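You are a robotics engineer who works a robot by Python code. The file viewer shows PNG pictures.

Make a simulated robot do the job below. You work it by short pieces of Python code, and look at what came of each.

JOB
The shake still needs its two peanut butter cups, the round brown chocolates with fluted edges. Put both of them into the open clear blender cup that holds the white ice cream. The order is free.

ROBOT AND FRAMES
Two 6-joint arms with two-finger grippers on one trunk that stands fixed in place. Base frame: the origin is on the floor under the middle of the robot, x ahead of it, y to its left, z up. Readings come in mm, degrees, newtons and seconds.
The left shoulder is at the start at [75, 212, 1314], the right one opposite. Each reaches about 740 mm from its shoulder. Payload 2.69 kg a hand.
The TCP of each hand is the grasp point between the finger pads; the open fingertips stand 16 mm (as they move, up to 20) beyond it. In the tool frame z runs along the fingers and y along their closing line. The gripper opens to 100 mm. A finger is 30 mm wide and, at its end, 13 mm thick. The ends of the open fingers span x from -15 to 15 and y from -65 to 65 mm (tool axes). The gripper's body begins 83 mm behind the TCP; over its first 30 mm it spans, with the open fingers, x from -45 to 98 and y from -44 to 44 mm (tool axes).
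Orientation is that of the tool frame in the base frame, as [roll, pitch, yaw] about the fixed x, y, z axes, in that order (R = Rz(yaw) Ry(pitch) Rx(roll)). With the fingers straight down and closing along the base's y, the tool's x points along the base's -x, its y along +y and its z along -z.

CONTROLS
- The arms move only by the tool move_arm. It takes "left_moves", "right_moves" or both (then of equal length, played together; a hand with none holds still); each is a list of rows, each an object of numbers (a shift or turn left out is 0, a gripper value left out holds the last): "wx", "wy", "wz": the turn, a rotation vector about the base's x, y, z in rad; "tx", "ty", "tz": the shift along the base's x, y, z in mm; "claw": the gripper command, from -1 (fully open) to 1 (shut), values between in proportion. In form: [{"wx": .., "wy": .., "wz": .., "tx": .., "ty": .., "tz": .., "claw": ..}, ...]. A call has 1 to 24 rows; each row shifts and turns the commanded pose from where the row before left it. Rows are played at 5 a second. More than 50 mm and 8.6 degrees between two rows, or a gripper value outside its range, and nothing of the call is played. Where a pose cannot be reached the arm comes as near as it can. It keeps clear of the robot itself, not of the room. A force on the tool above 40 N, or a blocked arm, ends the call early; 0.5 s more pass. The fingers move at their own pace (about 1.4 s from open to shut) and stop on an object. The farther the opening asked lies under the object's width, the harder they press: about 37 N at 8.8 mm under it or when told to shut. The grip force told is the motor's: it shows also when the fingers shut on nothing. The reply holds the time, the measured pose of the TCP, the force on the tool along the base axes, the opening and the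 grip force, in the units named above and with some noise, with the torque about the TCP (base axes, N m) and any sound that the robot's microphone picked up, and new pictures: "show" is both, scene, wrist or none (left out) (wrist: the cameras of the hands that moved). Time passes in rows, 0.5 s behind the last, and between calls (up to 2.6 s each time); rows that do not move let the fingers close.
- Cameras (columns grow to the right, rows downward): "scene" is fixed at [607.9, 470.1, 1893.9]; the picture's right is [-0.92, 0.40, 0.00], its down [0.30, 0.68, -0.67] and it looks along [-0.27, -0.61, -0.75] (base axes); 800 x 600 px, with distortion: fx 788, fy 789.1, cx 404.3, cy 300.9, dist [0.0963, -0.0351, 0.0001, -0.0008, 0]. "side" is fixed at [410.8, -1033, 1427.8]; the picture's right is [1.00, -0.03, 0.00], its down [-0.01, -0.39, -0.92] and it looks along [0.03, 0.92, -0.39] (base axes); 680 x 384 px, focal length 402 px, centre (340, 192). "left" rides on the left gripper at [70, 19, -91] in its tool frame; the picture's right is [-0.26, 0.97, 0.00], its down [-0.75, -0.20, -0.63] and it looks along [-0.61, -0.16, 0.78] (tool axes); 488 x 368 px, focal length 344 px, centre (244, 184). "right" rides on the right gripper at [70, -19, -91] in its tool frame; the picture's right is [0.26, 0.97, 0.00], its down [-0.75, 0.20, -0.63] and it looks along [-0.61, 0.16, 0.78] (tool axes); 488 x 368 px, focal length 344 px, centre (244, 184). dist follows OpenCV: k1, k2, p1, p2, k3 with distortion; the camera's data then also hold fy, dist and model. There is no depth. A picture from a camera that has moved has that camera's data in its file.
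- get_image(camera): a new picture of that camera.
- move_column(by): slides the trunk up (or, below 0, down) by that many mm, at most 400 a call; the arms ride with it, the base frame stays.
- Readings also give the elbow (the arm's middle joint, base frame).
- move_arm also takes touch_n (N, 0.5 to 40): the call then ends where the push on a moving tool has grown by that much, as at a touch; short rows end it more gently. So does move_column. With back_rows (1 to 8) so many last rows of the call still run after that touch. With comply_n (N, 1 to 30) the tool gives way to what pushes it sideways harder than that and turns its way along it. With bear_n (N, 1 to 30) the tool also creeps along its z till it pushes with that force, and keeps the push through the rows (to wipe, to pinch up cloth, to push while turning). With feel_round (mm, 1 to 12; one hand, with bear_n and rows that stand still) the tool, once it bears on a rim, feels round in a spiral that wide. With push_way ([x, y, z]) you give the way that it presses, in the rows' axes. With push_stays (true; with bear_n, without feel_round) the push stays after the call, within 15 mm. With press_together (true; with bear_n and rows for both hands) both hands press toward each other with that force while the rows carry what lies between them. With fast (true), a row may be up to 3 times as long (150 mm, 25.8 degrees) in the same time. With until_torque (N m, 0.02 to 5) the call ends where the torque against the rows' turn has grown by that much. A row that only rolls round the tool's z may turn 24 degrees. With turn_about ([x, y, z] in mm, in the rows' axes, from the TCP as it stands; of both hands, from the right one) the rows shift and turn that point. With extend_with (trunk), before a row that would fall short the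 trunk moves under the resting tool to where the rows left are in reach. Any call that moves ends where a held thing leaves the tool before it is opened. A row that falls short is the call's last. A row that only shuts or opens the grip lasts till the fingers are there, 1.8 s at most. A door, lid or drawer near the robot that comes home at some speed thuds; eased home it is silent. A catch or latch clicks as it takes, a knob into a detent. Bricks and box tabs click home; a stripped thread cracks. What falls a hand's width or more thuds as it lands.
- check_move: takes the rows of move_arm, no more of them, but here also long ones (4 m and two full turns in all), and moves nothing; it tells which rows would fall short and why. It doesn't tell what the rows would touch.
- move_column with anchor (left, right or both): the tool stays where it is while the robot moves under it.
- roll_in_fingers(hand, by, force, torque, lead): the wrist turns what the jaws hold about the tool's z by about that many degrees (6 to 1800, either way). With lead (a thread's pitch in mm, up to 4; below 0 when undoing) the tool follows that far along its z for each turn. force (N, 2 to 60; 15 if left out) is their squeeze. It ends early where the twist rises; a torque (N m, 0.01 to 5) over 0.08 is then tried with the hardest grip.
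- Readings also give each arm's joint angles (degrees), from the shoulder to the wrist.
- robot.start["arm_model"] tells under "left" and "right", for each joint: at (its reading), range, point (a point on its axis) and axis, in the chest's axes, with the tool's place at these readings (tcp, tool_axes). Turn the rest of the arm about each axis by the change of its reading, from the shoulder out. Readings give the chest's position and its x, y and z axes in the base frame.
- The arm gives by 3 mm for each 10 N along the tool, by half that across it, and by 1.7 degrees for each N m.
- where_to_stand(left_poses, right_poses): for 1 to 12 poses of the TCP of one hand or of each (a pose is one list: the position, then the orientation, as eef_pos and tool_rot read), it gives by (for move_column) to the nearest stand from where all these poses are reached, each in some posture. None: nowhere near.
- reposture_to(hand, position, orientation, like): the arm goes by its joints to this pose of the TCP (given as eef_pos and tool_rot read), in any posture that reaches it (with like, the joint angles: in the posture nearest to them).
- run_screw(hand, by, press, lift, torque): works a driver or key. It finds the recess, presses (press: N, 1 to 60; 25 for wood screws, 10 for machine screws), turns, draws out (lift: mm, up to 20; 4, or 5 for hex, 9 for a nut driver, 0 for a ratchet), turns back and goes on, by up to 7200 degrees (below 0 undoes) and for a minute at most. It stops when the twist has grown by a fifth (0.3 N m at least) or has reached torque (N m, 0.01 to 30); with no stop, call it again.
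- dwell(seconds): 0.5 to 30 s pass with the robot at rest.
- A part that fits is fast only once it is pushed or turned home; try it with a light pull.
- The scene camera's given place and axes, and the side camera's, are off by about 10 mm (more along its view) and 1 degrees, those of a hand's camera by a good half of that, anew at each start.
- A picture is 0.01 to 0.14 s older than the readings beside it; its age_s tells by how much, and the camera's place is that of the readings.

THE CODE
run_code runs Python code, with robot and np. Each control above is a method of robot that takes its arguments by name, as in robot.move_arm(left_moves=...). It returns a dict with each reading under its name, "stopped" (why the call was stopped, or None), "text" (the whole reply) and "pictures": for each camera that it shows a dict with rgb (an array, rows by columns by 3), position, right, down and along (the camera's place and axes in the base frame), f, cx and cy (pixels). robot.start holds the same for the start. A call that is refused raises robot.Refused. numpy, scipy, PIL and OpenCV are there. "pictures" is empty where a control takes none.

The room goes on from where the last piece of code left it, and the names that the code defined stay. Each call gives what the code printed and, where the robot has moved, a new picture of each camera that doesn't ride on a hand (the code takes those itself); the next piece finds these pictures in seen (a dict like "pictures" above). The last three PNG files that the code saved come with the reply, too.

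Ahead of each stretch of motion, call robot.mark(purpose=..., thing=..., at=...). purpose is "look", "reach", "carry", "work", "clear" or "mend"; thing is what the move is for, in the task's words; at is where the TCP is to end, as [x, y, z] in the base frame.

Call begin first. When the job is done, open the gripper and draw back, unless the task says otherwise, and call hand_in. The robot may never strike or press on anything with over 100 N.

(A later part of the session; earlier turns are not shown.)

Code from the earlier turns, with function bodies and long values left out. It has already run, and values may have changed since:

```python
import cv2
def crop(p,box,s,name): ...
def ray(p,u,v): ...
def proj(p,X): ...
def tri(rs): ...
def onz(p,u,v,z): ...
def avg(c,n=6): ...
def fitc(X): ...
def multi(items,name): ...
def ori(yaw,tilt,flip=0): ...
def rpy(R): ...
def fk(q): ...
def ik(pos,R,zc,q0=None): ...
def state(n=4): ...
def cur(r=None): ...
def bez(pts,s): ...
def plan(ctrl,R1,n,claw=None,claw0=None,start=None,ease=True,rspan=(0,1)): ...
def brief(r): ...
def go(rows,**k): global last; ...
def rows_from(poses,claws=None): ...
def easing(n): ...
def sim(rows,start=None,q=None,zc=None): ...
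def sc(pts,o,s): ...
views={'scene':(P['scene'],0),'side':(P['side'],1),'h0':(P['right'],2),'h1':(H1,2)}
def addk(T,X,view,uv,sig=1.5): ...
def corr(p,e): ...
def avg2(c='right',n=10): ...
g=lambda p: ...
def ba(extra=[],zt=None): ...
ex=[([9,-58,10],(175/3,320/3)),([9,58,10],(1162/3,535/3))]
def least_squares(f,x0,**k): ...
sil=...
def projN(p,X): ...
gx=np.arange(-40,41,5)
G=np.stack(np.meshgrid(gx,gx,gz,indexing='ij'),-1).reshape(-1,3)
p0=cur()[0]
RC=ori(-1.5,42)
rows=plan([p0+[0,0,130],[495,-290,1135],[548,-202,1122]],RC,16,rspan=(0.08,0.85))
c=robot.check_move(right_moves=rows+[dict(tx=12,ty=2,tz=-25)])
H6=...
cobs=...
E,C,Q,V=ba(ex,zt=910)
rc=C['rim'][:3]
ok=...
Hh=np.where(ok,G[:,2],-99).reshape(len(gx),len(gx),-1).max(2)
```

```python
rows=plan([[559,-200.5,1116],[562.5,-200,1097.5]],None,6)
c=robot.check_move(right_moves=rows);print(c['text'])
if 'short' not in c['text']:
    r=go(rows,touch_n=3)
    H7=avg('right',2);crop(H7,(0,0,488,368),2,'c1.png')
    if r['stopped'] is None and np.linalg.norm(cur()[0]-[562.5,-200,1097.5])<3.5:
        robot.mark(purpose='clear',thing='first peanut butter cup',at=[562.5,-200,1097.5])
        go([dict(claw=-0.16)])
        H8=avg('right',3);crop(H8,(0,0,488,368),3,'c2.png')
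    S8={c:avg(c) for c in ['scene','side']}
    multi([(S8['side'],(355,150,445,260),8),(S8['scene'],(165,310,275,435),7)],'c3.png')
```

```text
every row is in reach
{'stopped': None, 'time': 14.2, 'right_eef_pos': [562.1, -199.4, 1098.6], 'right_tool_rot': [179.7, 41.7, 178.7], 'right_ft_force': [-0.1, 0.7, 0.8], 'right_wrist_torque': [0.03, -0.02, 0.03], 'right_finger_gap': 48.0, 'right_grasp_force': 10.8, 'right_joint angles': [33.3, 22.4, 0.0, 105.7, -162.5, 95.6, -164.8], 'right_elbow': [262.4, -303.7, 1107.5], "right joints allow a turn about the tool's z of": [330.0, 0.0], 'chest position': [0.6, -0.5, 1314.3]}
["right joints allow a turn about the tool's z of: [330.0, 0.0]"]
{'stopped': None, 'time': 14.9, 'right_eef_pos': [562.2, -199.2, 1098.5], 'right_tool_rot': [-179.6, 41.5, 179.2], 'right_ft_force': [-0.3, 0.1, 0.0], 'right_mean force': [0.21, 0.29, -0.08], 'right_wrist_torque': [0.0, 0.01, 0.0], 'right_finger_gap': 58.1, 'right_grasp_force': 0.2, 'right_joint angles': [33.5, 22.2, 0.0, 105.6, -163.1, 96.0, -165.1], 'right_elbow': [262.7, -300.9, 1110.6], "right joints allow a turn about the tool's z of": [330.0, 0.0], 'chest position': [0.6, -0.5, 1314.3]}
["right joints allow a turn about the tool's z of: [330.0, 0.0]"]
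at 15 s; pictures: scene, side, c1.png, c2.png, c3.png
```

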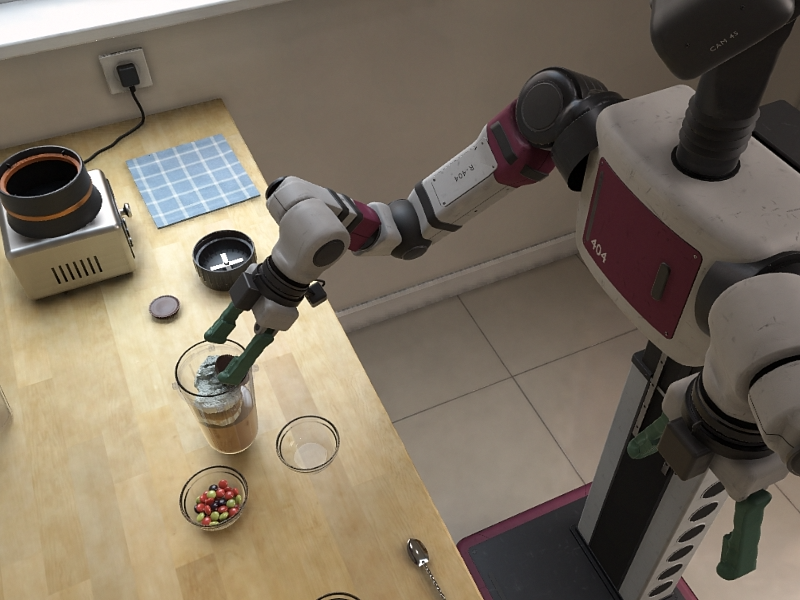

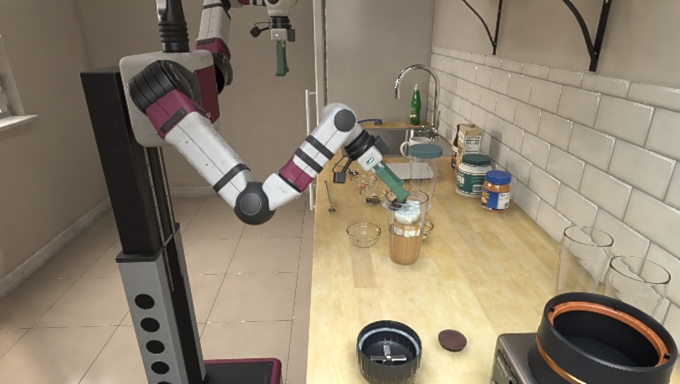

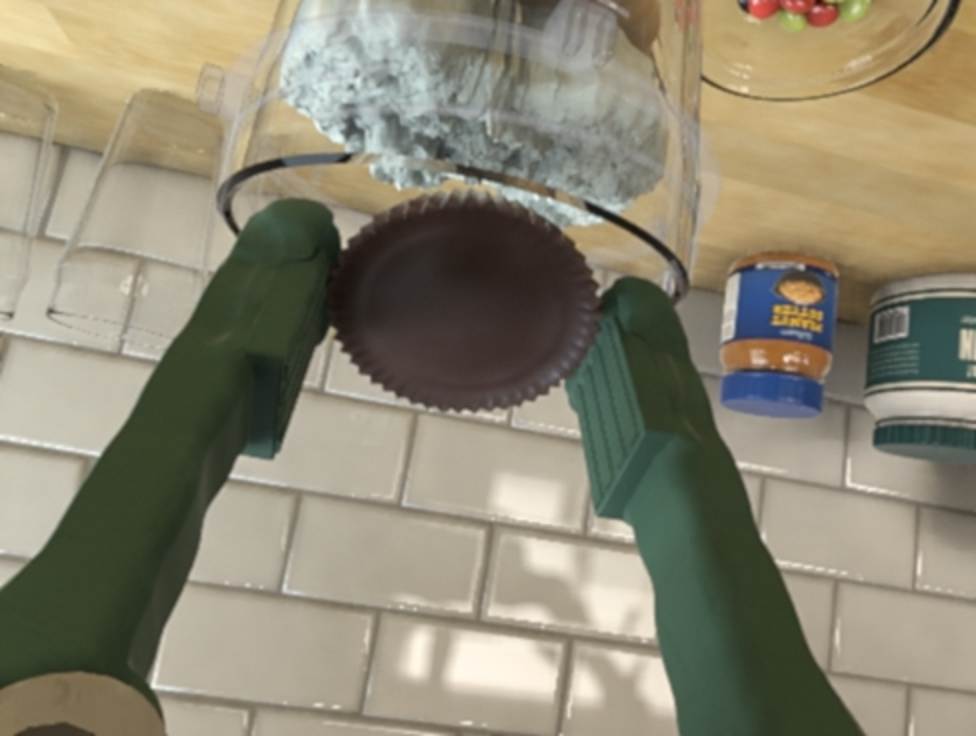

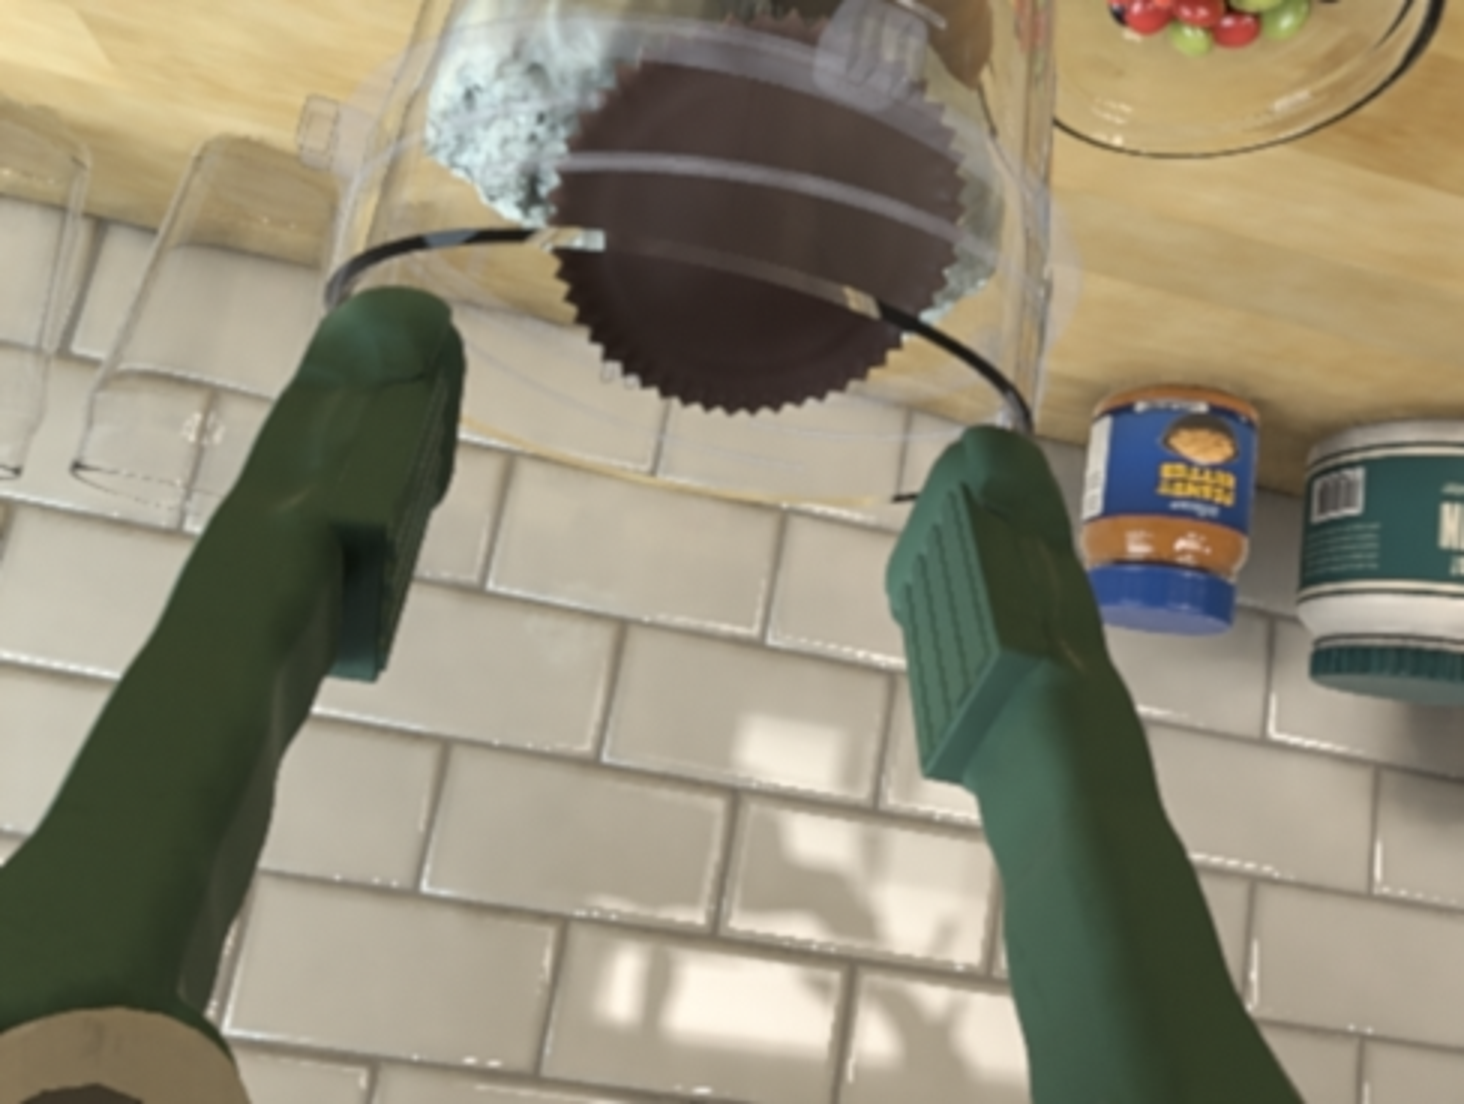

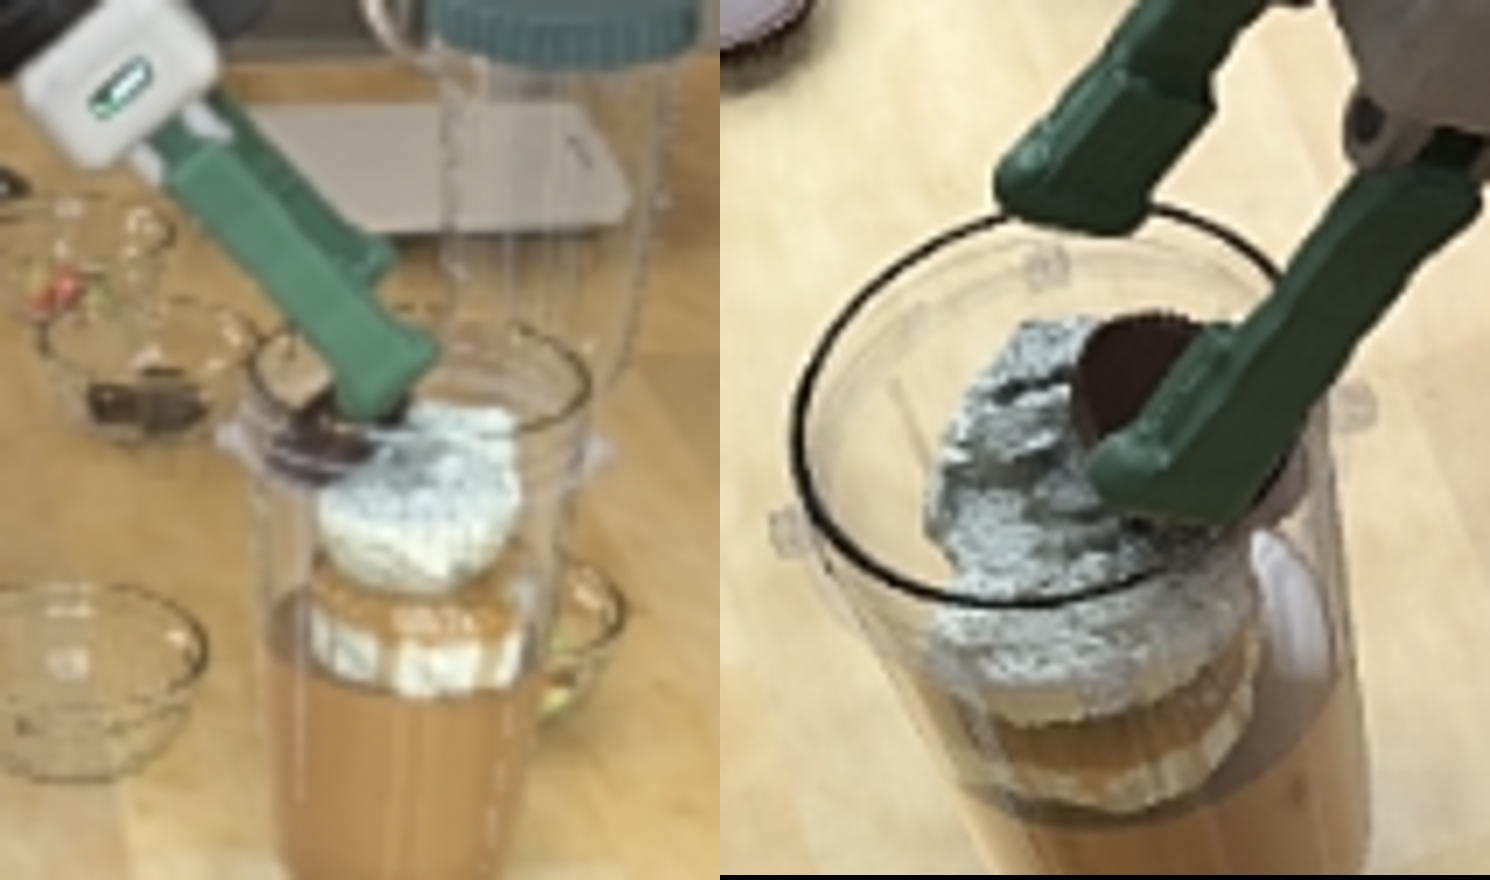

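```python
qc=[45,40,0,50,-155,70,-160]
for zc in [1224,1194,1164]:
  for y,t in [(-38,27),(-38,30),(-42,30),(-38,33)]:
    print(zc,y,t,*ik(np.array([621,-484,931]),ori(y,t),zc,qc))
for zc in [1314,1284,1254]:
  for pos in ([606,-201,1095],[600,-215,1125],[590,-290,1115]):
    for y,t in [(-20,5),(-20,8),(-18,12)]:
      print(zc,pos,y,t,*ik(np.array(pos),ori(y,t),zc,[60,25,0,50,-160,105,-160]))
RB=ori(-38,30)
p0=cur()[0]
rows=plan([p0+[-12,-5,55],[570,-400,1130],[610,-475,1090]],RB,14,claw=-0.4,claw0=-0.16,rspan=(0.15,1))
sim(rows);print(robot.check_move(right_moves=rows)['text'])
```

```text
1224 -38 27 [  57.3   42.6    0.    19.2 -156.8   60.4 -166.5] 0.0 [ 319. -362. 1157.]
1224 -38 30 [  51.9   42.7    0.    29.9 -157.3   62.5 -162.5] 0.0 [ 306. -369. 1135.]
1224 -42 30 [  53.1   42.     0.    28.8 -160.4   63.1 -157.7] 0.0 [ 311. -365. 1138.]
1224 -38 33 [  48.2   42.6    0.    36.9 -158.2   62.7 -159.5] 0.0 [ 296. -373. 1121.]
1194 -38 27 [  56.2   44.4    0.    28.  -156.5   68.1 -164.5] 0.0 [ 314. -371. 1127.]
1194 -38 30 [  52.    44.5    0.    35.9 -156.8   68.8 -161.4] 0.0 [ 303. -376. 1110.]
1194 -42 30 [  53.1   43.8    0.    35.2 -159.7   69.6 -156.9] 0.0 [ 307. -372. 1113.]
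1194 -38 33 [  48.7   44.5    0.    42.  -157.5   68.5 -158.8] 0.0 [ 294. -380. 1098.]
1164 -38 27 [  57.    46.     0.    32.6 -156.2   73.7 -163.8] 0.0 [ 312. -376. 1104.]
1164 -38 30 [  53.2   46.2    0.    39.7 -156.3   73.9 -161. ] 0.0 [ 303. -381. 1090.]
1164 -42 30 [  54.2   45.4    0.    39.1 -159.2   74.8 -156.7] 0.0 [ 307. -377. 1092.]
1164 -38 33 [  50.1   46.2    0.    45.4 -156.8   73.4 -158.6] 0.0 [ 295. -385. 1078.]
1314 [606, -201, 1095] -20 5 [  66.4   21.3    0.    43.4 -162.   105.3 -157.5] 0.0 [ 361. -255. 1245.]
1314 [606, -201, 1095] -20 8 [  63.6   21.     0.    50.  -162.9  106.  -156.3] 0.0 [ 356. -258. 1232.]
1314 [606, -201, 1095] -18 12 [  60.3   20.7    0.    57.7 -163.9  106.3 -157. ] 0.0 [ 349. -261. 1215.]
1314 [600, -215, 1125] -20 5 [  67.2   24.1    0.    47.6 -160.1  110.6 -157.8] 0.0 [ 361. -267. 1254.]
1314 [600, -215, 1125] -20 8 [  64.7   23.9    0.    53.7 -160.8  111.1 -156.7] 0.0 [ 357. -270. 1241.]
1314 [600, -215, 1125] -18 12 [  61.6   23.8    0.    60.8 -161.4  111.  -157.3] 0.0 [ 351. -274. 1227.]
1314 [590, -290, 1115] -20 5 [  62.4   32.8    0.    48.6 -155.3  109.2 -164.3] 0.0 [ 345. -314. 1247.]
1314 [590, -290, 1115] -20 8 [  59.9   32.9    0.    54.4 -155.   109.1 -162.7] 0.0 [ 340. -318. 1236.]
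1314 [590, -290, 1115] -18 12 [  56.7   33.2    0.    61.2 -154.5  108.4 -162.7] 0.0 [ 332. -324. 1223.]
1284 [606, -201, 1095] -20 5 [  69.3   22.4    0.    44.  -161.4  108.8 -157.3] 0.0 [ 365. -256. 1231.]
1284 [606, -201, 1095] -20 8 [  66.6   22.1    0.    50.5 -162.1  109.6 -156.1] 0.0 [ 361. -258. 1218.]
1284 [606, -201, 1095] -18 12 [  63.3   21.9    0.    58.1 -162.9  109.8 -156.8] 0.0 [ 356. -262. 1202.]
1284 [600, -215, 1125] -20 5 [  70.6   25.2    0.    47.1 -159.7  113.6 -157.9] 0.0 [ 366. -267. 1242.]
1284 [600, -215, 1125] -20 8 [  68.1   25.     0.    53.1 -160.1  114.1 -156.6] 0.0 [ 362. -270. 1230.]
1284 [600, -215, 1125] -18 12 [  65.1   25.     0.    60.4 -160.5  114.2 -157.2] 0.0 [ 357. -274. 1215.]
1284 [590, -290, 1115] -20 5 [  65.7   33.9    0.    48.5 -155.   112.5 -164.4] 0.0 [ 350. -314. 1235.]
1284 [590, -290, 1115] -20 8 [  63.2   34.1    0.    54.3 -154.6  112.4 -162.7] 0.0 [ 345. -318. 1223.]
1284 [590, -290, 1115] -18 12 [  60.1   34.5    0.    61.1 -153.8  111.8 -162.7] 0.0 [ 338. -324. 1210.]
1254 [606, -201, 1095] -20 5 [  72.7   23.4    0.    43.3 -160.9  111.7 -157.4] 0.0 [ 369. -255. 1220.]
1254 [606, -201, 1095] -20 8 [  70.    23.2    0.    49.9 -161.5  112.6 -156.1] 0.0 [ 366. -258. 1206.]
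1254 [606, -201, 1095] -18 12 [  66.8   23.     0.    57.6 -162.1  112.9 -156.7] 0.0 [ 361. -263. 1190.]
1254 [600, -215, 1125] -20 5 [  75.1   26.1    0.    43.5 -159.7  115.  -158.6] 2.8 [ 370. -264. 1236.]
1254 [600, -215, 1125] -20 8 [  72.9   26.     0.    48.8 -160.   115.  -157.6] 5.2 [ 368. -267. 1225.]
1254 [600, -215, 1125] -18 12 [  69.7   26.     0.    56.4 -160.1  115.  -158. ] 6.3 [ 364. -272. 1209.]
1254 [590, -290, 1115] -20 5 [  69.5   34.9    0.    46.9 -155.3  115.  -164.9] 0.8 [ 354. -313. 1225.]
1254 [590, -290, 1115] -20 8 [  67.    35.1    0.    52.7 -154.6  115.  -163.2] 1.2 [ 350. -317. 1213.]
1254 [590, -290, 1115] -18 12 [  63.8   35.6    0.    60.1 -153.5  114.7 -162.9] 0.0 [ 344. -324. 1199.]
[ 561. -200. 1103.] [ 0.66 -0.02 -0.75] [  33.8   22.7    0.   106.1 -162.6   96.7 -164.9] 0.0 [ 263. -303. 1113.] 5 0.0
[ 560. -204. 1110.] [ 0.66 -0.02 -0.75] [  34.5   24.     0.   106.5 -161.2   97.7 -164.2] 0.0 [ 265. -309. 1117.] 8 0.0
[ 559. -212. 1117.] [ 0.66 -0.02 -0.75] [  35.1   26.4    0.   106.6 -158.8   98.1 -163.4] 0.0 [ 267. -319. 1124.] 11 0.0
[ 559. -227. 1124.] [ 0.65 -0.05 -0.76] [  36.2   28.9    0.   106.  -157.6   99.8 -160.5] 0.0 [ 270. -329. 1133.] 16 3.2
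[ 560. -249. 1129.] [ 0.63 -0.08 -0.77] [  37.2   32.3    0.   104.2 -155.9  100.7 -157.4] 0.0 [ 271. -343. 1145.] 23 4.0
[ 562. -278. 1131.] [ 0.61 -0.12 -0.79] [  37.8   36.4    0.   101.  -153.7  100.1 -154.8] 0.0 [ 270. -360. 1157.] 29 4.3
[ 567. -311. 1130.] [ 0.58 -0.16 -0.8 ] [  38.2   40.4    0.    96.4 -151.6   98.3 -153.2] 0.0 [ 267. -376. 1169.] 34 4.4
[ 572. -346. 1126.] [ 0.55 -0.19 -0.81] [  38.6   43.9    0.    90.4 -150.1   95.7 -152.6] 0.0 [ 264. -389. 1181.] 36 4.4
[ 579. -380. 1120.] [ 0.52 -0.22 -0.83] [  39.5   46.3    0.    83.2 -149.5   92.7 -153.1] 0.0 [ 263. -396. 1191.] 35 4.3
[ 587. -411. 1113.] [ 0.48 -0.25 -0.84] [  41.1   47.5    0.    75.4 -149.9   89.6 -154.1] 0.0 [ 266. -400. 1200.] 32 4.0
[ 594. -437. 1106.] [ 0.45 -0.27 -0.85] [  43.2   48.     0.    67.3 -151.1   86.5 -155.4] 0.0 [ 272. -399. 1209.] 27 3.5
[ 601. -456. 1099.] [ 0.43 -0.29 -0.86] [  45.7   47.8    0.    59.7 -152.6   83.6 -156.5] 0.0 [ 280. -396. 1217.] 21 2.9
[ 607. -468. 1093.] [ 0.41 -0.3  -0.86] [  48.1   47.4    0.    53.3 -154.1   81.2 -157.4] 0.0 [ 287. -392. 1224.] 15 2.2
[ 610. -475. 1090.] [ 0.39 -0.31 -0.87] [  49.7   47.1    0.    49.1 -155.2   79.5 -157.9] 0.0 [ 292. -389. 1229.] 8 1.3
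every row is in reach
at 15 s; pictures: scene, side
```

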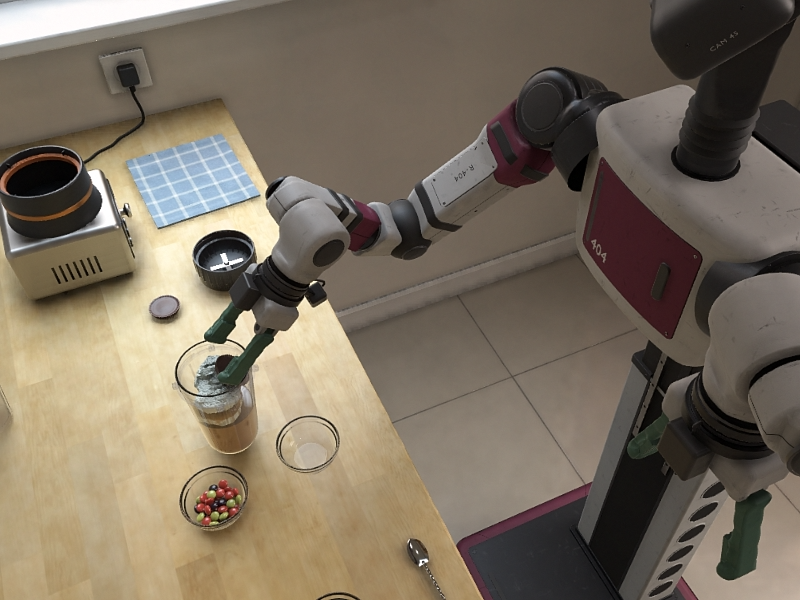

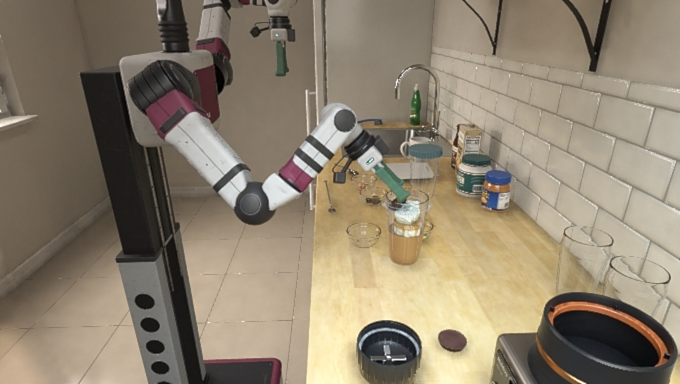

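```python
RB=ori(-39,28)
rows=plan([p0+[-12,0,65],[570,-400,1125],[614,-478,1075]],RB,14,claw=-0.4,claw0=-0.16,rspan=(0.15,1))
c=robot.check_move(right_moves=rows+[dict(tx=8,ty=-7,tz=-36)]);print(c['text'])
if 'short' not in c['text']:
    robot.mark(purpose='reach',thing='second peanut butter cup',at=[621,-484,932])
    r=go(rows)
    H9=avg('right',3);T9=cur();crop(H9,(0,0,488,368),2,'c1.png')
    if r['stopped'] is None:
        last=robot.move_column(by=-110);brief(last)
    H10=avg('right',3);T10=cur();crop(H10,(0,0,488,368),3,'c2.png')
    S10={c:avg(c) for c in ['scene','side']}
    multi([(S10['side'],(365,165,445,275),8),(S10['scene'],(165,320,275,445),7)],'c3.png')
```

```text
every row is in reach
{'stopped': None, 'time': 18.7, 'right_eef_pos': [615.3, -478.6, 1074.1], 'right_tool_rot': [179.9, 28.0, 140.7], 'right_ft_force': [0.1, -0.4, 0.1], 'right_wrist_torque': [0.02, -0.02, 0.01], 'right_finger_gap': 71.3, 'right_grasp_force': 0.0, 'right_joint angles': [52.9, 45.7, 0.0, 40.3, -156.4, 76.0, -159.5], 'right_elbow': [303.3, -379.3, 1236.2], "right joints allow a turn about the tool's z of": [330.0, -10.0], 'chest position': [0.7, -0.5, 1314.3]}
["right joints allow a turn about the tool's z of: [330.0, -10.0]"]
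{'stopped': None, 'time': 20.6, 'right_eef_pos': [616.4, -479.8, 965.5], 'right_tool_rot': [179.9, 28.1, 140.7], 'right_ft_force': [0.0, -0.4, -0.4], 'right_wrist_torque': [0.02, 0.02, -0.02], 'right_finger_gap': 71.3, 'right_grasp_force': 0.1, 'right_joint angles': [52.9, 45.8, 0.0, 40.4, -156.4, 76.1, -159.5], 'right_elbow': [304.9, -382.2, 1129.3], 'chest position': [-0.1, 0.0, 1203.8]}
at 21 s; pictures: scene, side, c1.png, c2.png, c3.png
```

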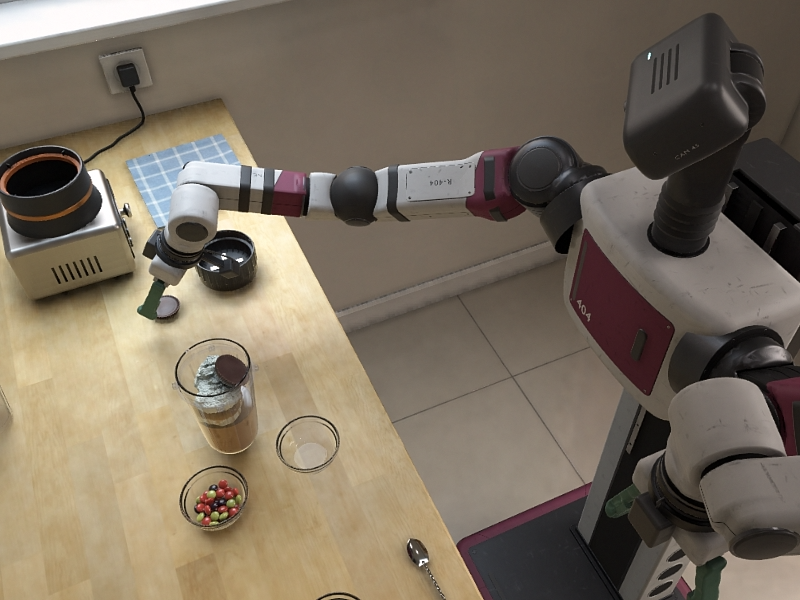

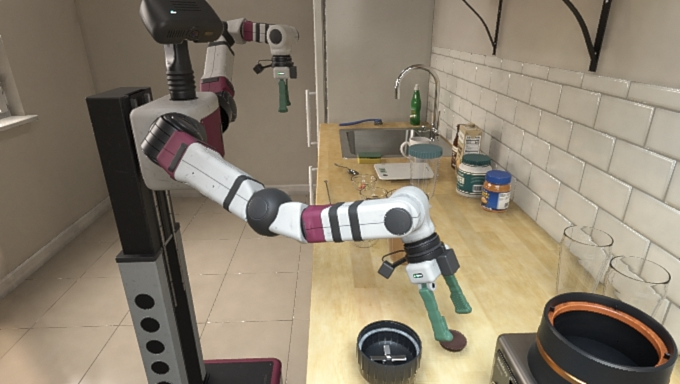

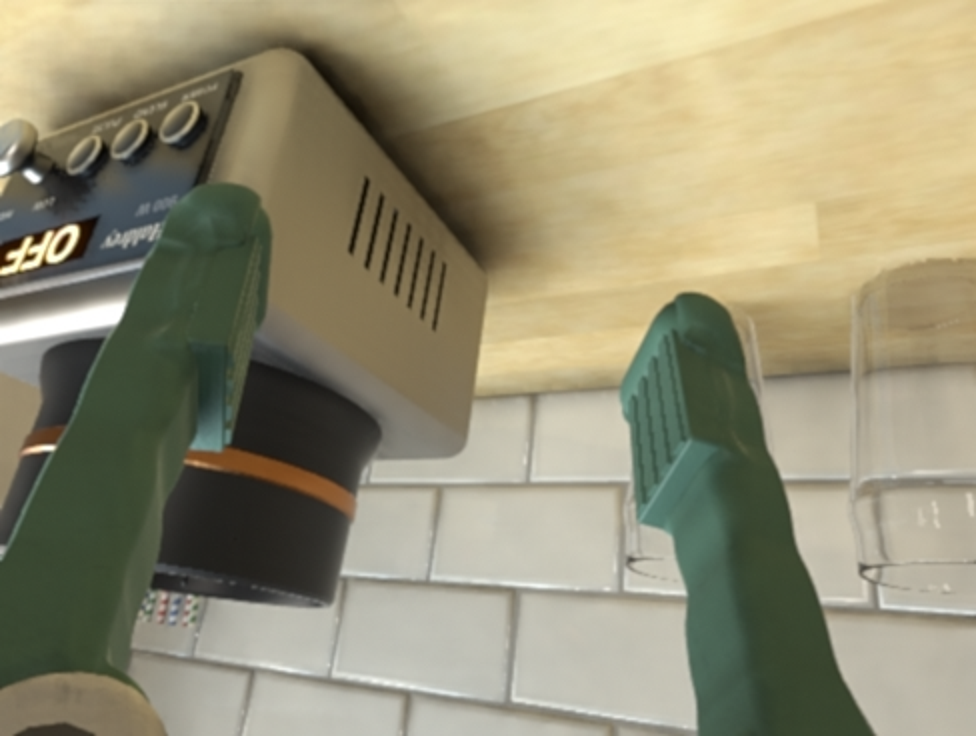

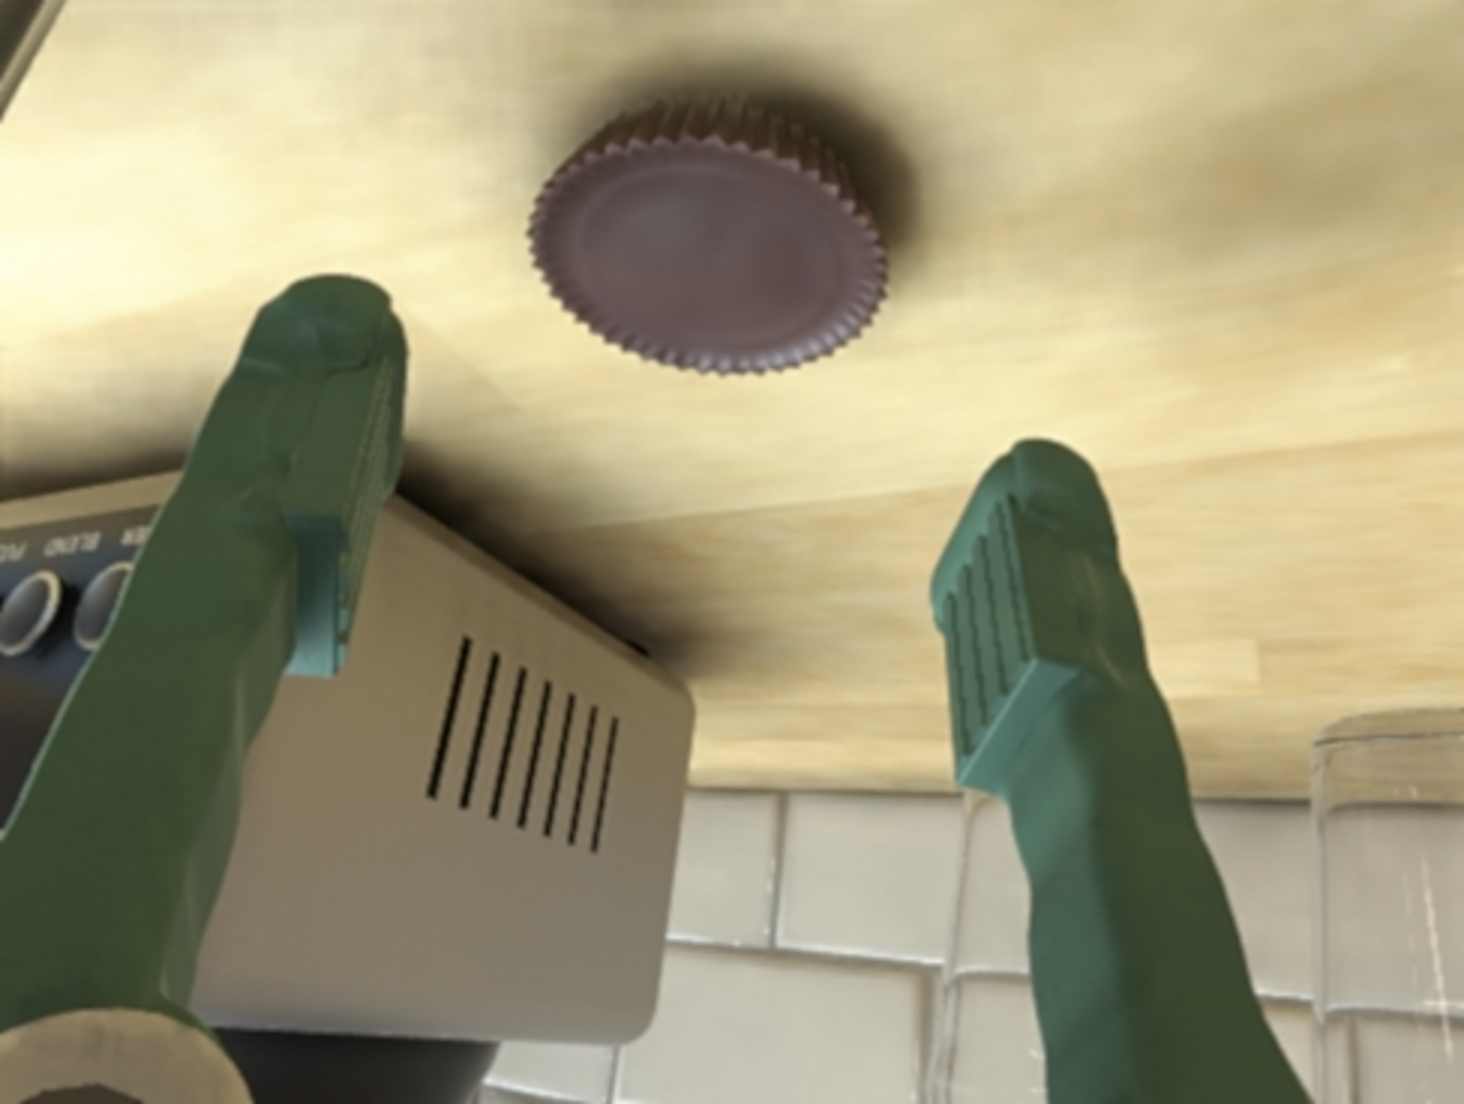

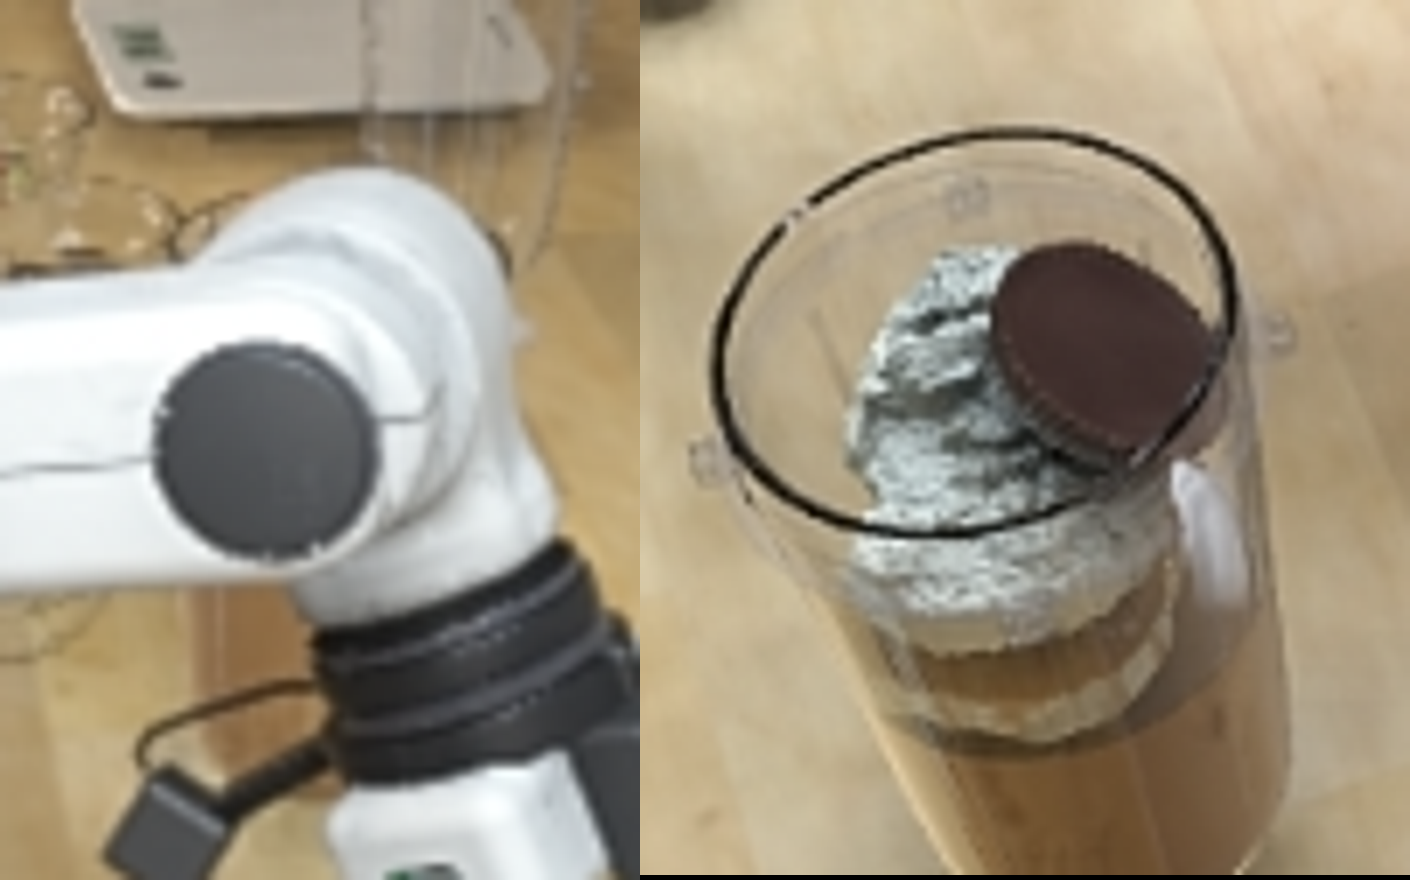

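```python
v=corr(H10,E[2])
b,rad,sd=fitc([onz(v,*u,919.7) for u in sc([(526,235),(560,172),(690,137),(830,187),(890,280),(852,342),(740,377),(590,331)],(0,0),3)]);print(b,rad,sd)
fw=np.array([np.cos(np.radians(-39)),np.sin(np.radians(-39))])
tgt=np.r_[b-fw*0.5,932.3]
rows=plan([tgt],None,7)
c=robot.check_move(right_moves=rows);print(c['text'],tgt)
if 'short' not in c['text'] and np.linalg.norm(b-[622,-485])<5:
    go(rows,touch_n=3)
    H11=avg('right',3);T11=cur();crop(H11,(0,0,488,368),3,'c1.png')
    S={c:avg(c,3) for c in ['scene','side']}
    multi([(S['side'],(415,290,490,365),8),(S['scene'],(125,265,200,340),8)],'c2.png')
```

```text
[ 623.  -485.6] 25.2 0.26
every row is in reach [ 622.61142702 -485.2853398   932.3       ]
{'stopped': None, 'time': 22.5, 'right_eef_pos': [622.0, -484.8, 931.8], 'right_tool_rot': [-180.0, 28.2, 140.8], 'right_ft_force': [-0.4, 0.0, 2.9], 'right_wrist_torque': [0.0, 0.05, 0.01], 'right_finger_gap': 71.3, 'right_grasp_force': 0.1, 'right_joint angles': [55.5, 43.6, 0.0, 27.5, -157.6, 65.9, -162.7], 'right_elbow': [312.5, -370.9, 1132.7], "right joints allow a turn about the tool's z of": [330.0, -10.0], 'chest position': [0.1, 1.0, 1204.2]}
["right joints allow a turn about the tool's z of: [330.0, -10.0]"]
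at 22 s; pictures: scene, side, c1.png, c2.png
```

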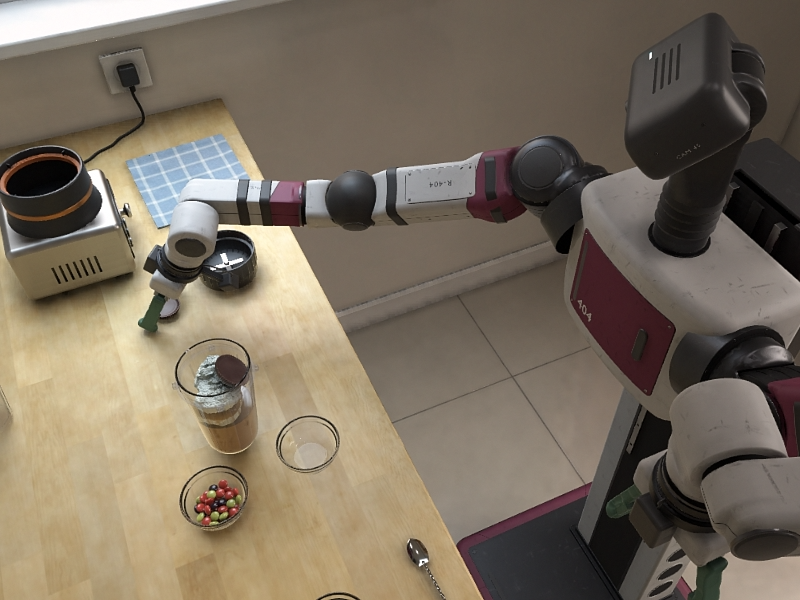

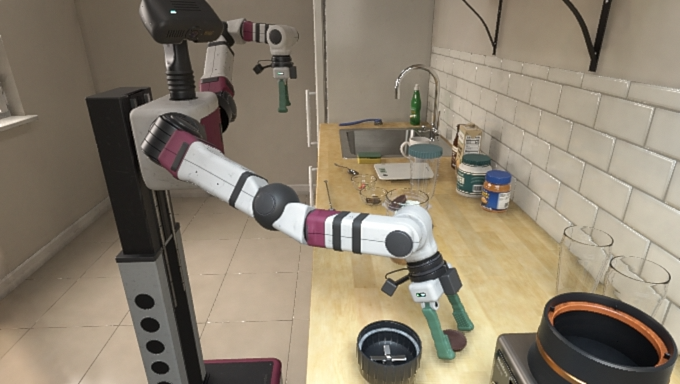

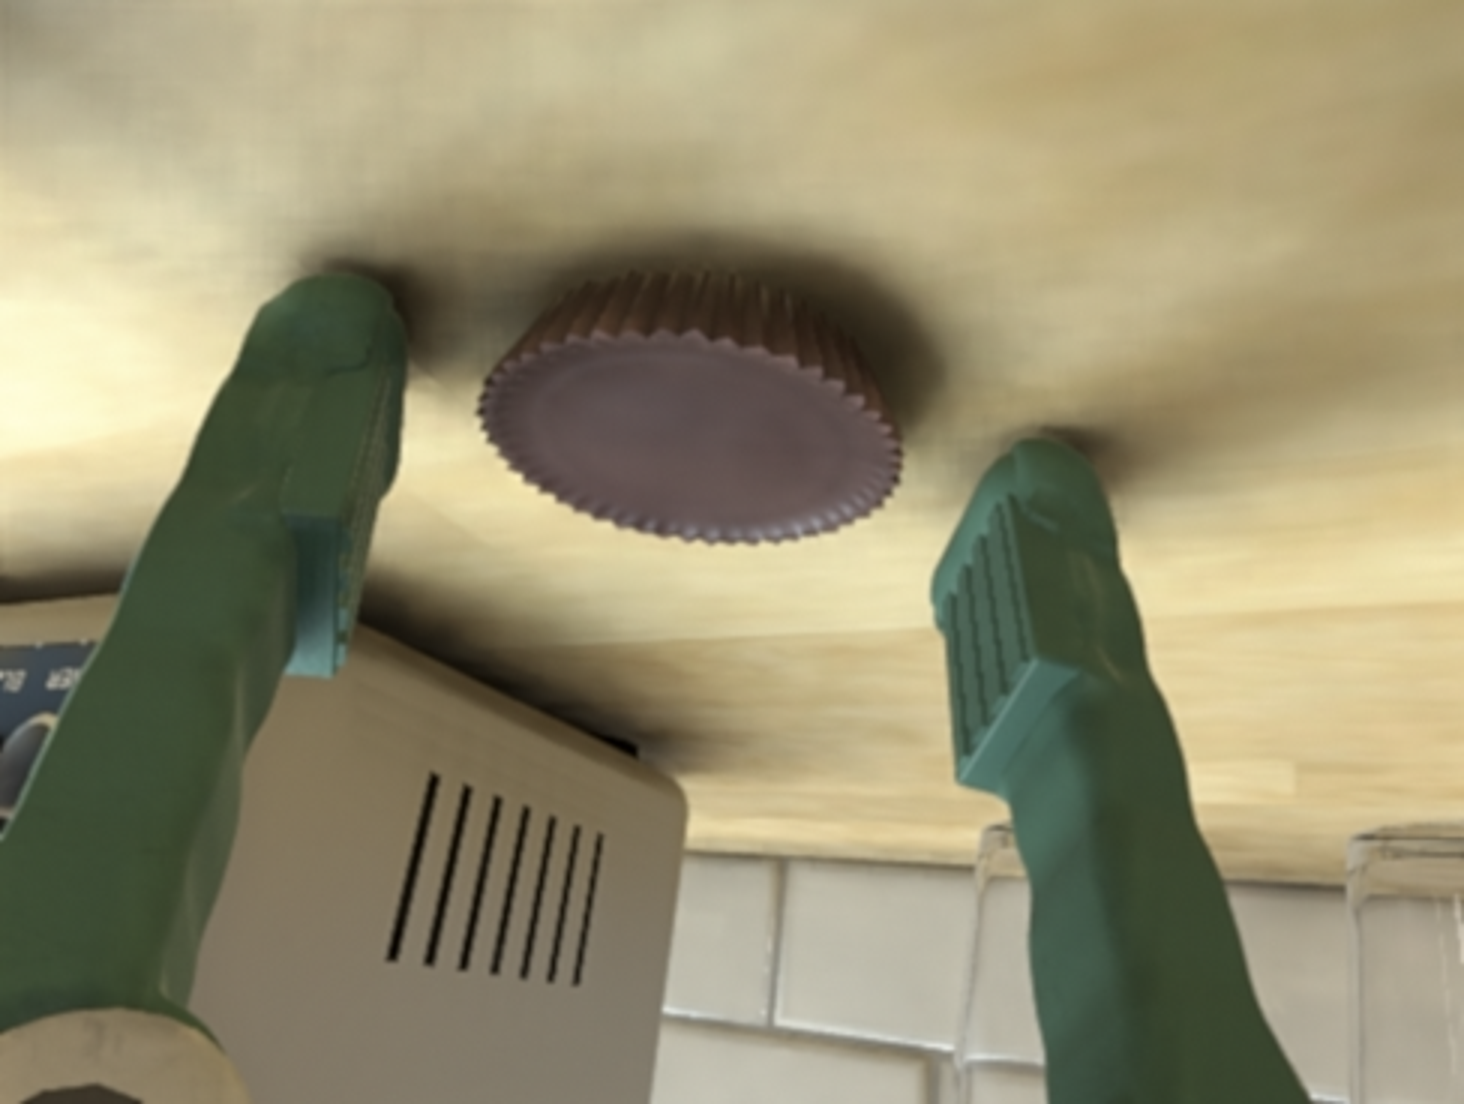

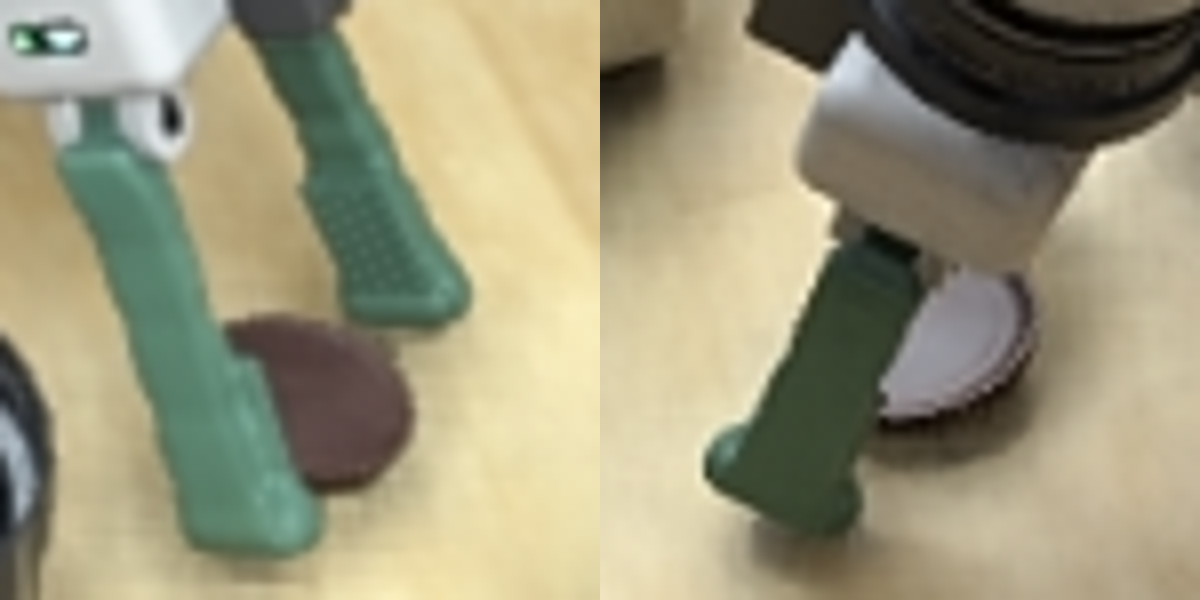

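```python
v=corr(H11,E[2])
ptsB=sc([(475,410),(525,353),(690,332),(835,380),(905,462),(868,515),(750,546),(560,503)],(0,0),3)
for z in (919,919.7,920.5):
    b,rad,sd=fitc([onz(v,*u,z) for u in ptsB]);print(z,b,rad,sd,(b-T11[0][:2])@fw,(b-T11[0][:2])@[-fw[1],fw[0]])
go([dict(tz=1.0,claw=-0.22),dict(tz=0.7,claw=-0.05),dict(claw=0.12),dict(claw=0.12)])
H12=avg('right',3);T12=cur();crop(H12,(0,0,488,368),3,'c1.png')
```

```text
919 [ 622.2 -484.4] 25.4 0.26 -0.09629896412852691 0.43672246279281096
919.7 [ 621.1 -483.7] 25.1 0.24 -1.3916837954660917 0.28847220565784626
920.5 [ 619.8 -482.9] 24.8 0.23 -2.9054298582000837 0.09207246645860043
{'stopped': None, 'time': 24.2, 'right_eef_pos': [622.4, -484.2, 932.9], 'right_tool_rot': [-180.0, 28.2, 140.8], 'right_ft_force': [-0.2, -0.2, 0.6], 'right_mean force': [0.19, 0.17, 0.51], 'right_wrist_torque': [0.03, -0.05, 0.01], 'right_finger_gap': 48.3, 'right_grasp_force': 14.1, 'right_joint angles': [55.2, 43.7, 0.0, 28.4, -157.6, 66.4, -162.5], 'right_elbow': [310.8, -367.6, 1132.2], "right joints allow a turn about the tool's z of": [330.0, -10.0], 'chest position': [0.4, -0.5, 1202.8]}
["right joints allow a turn about the tool's z of: [330.0, -10.0]"]
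at 24 s; pictures: scene, side, c1.png
```

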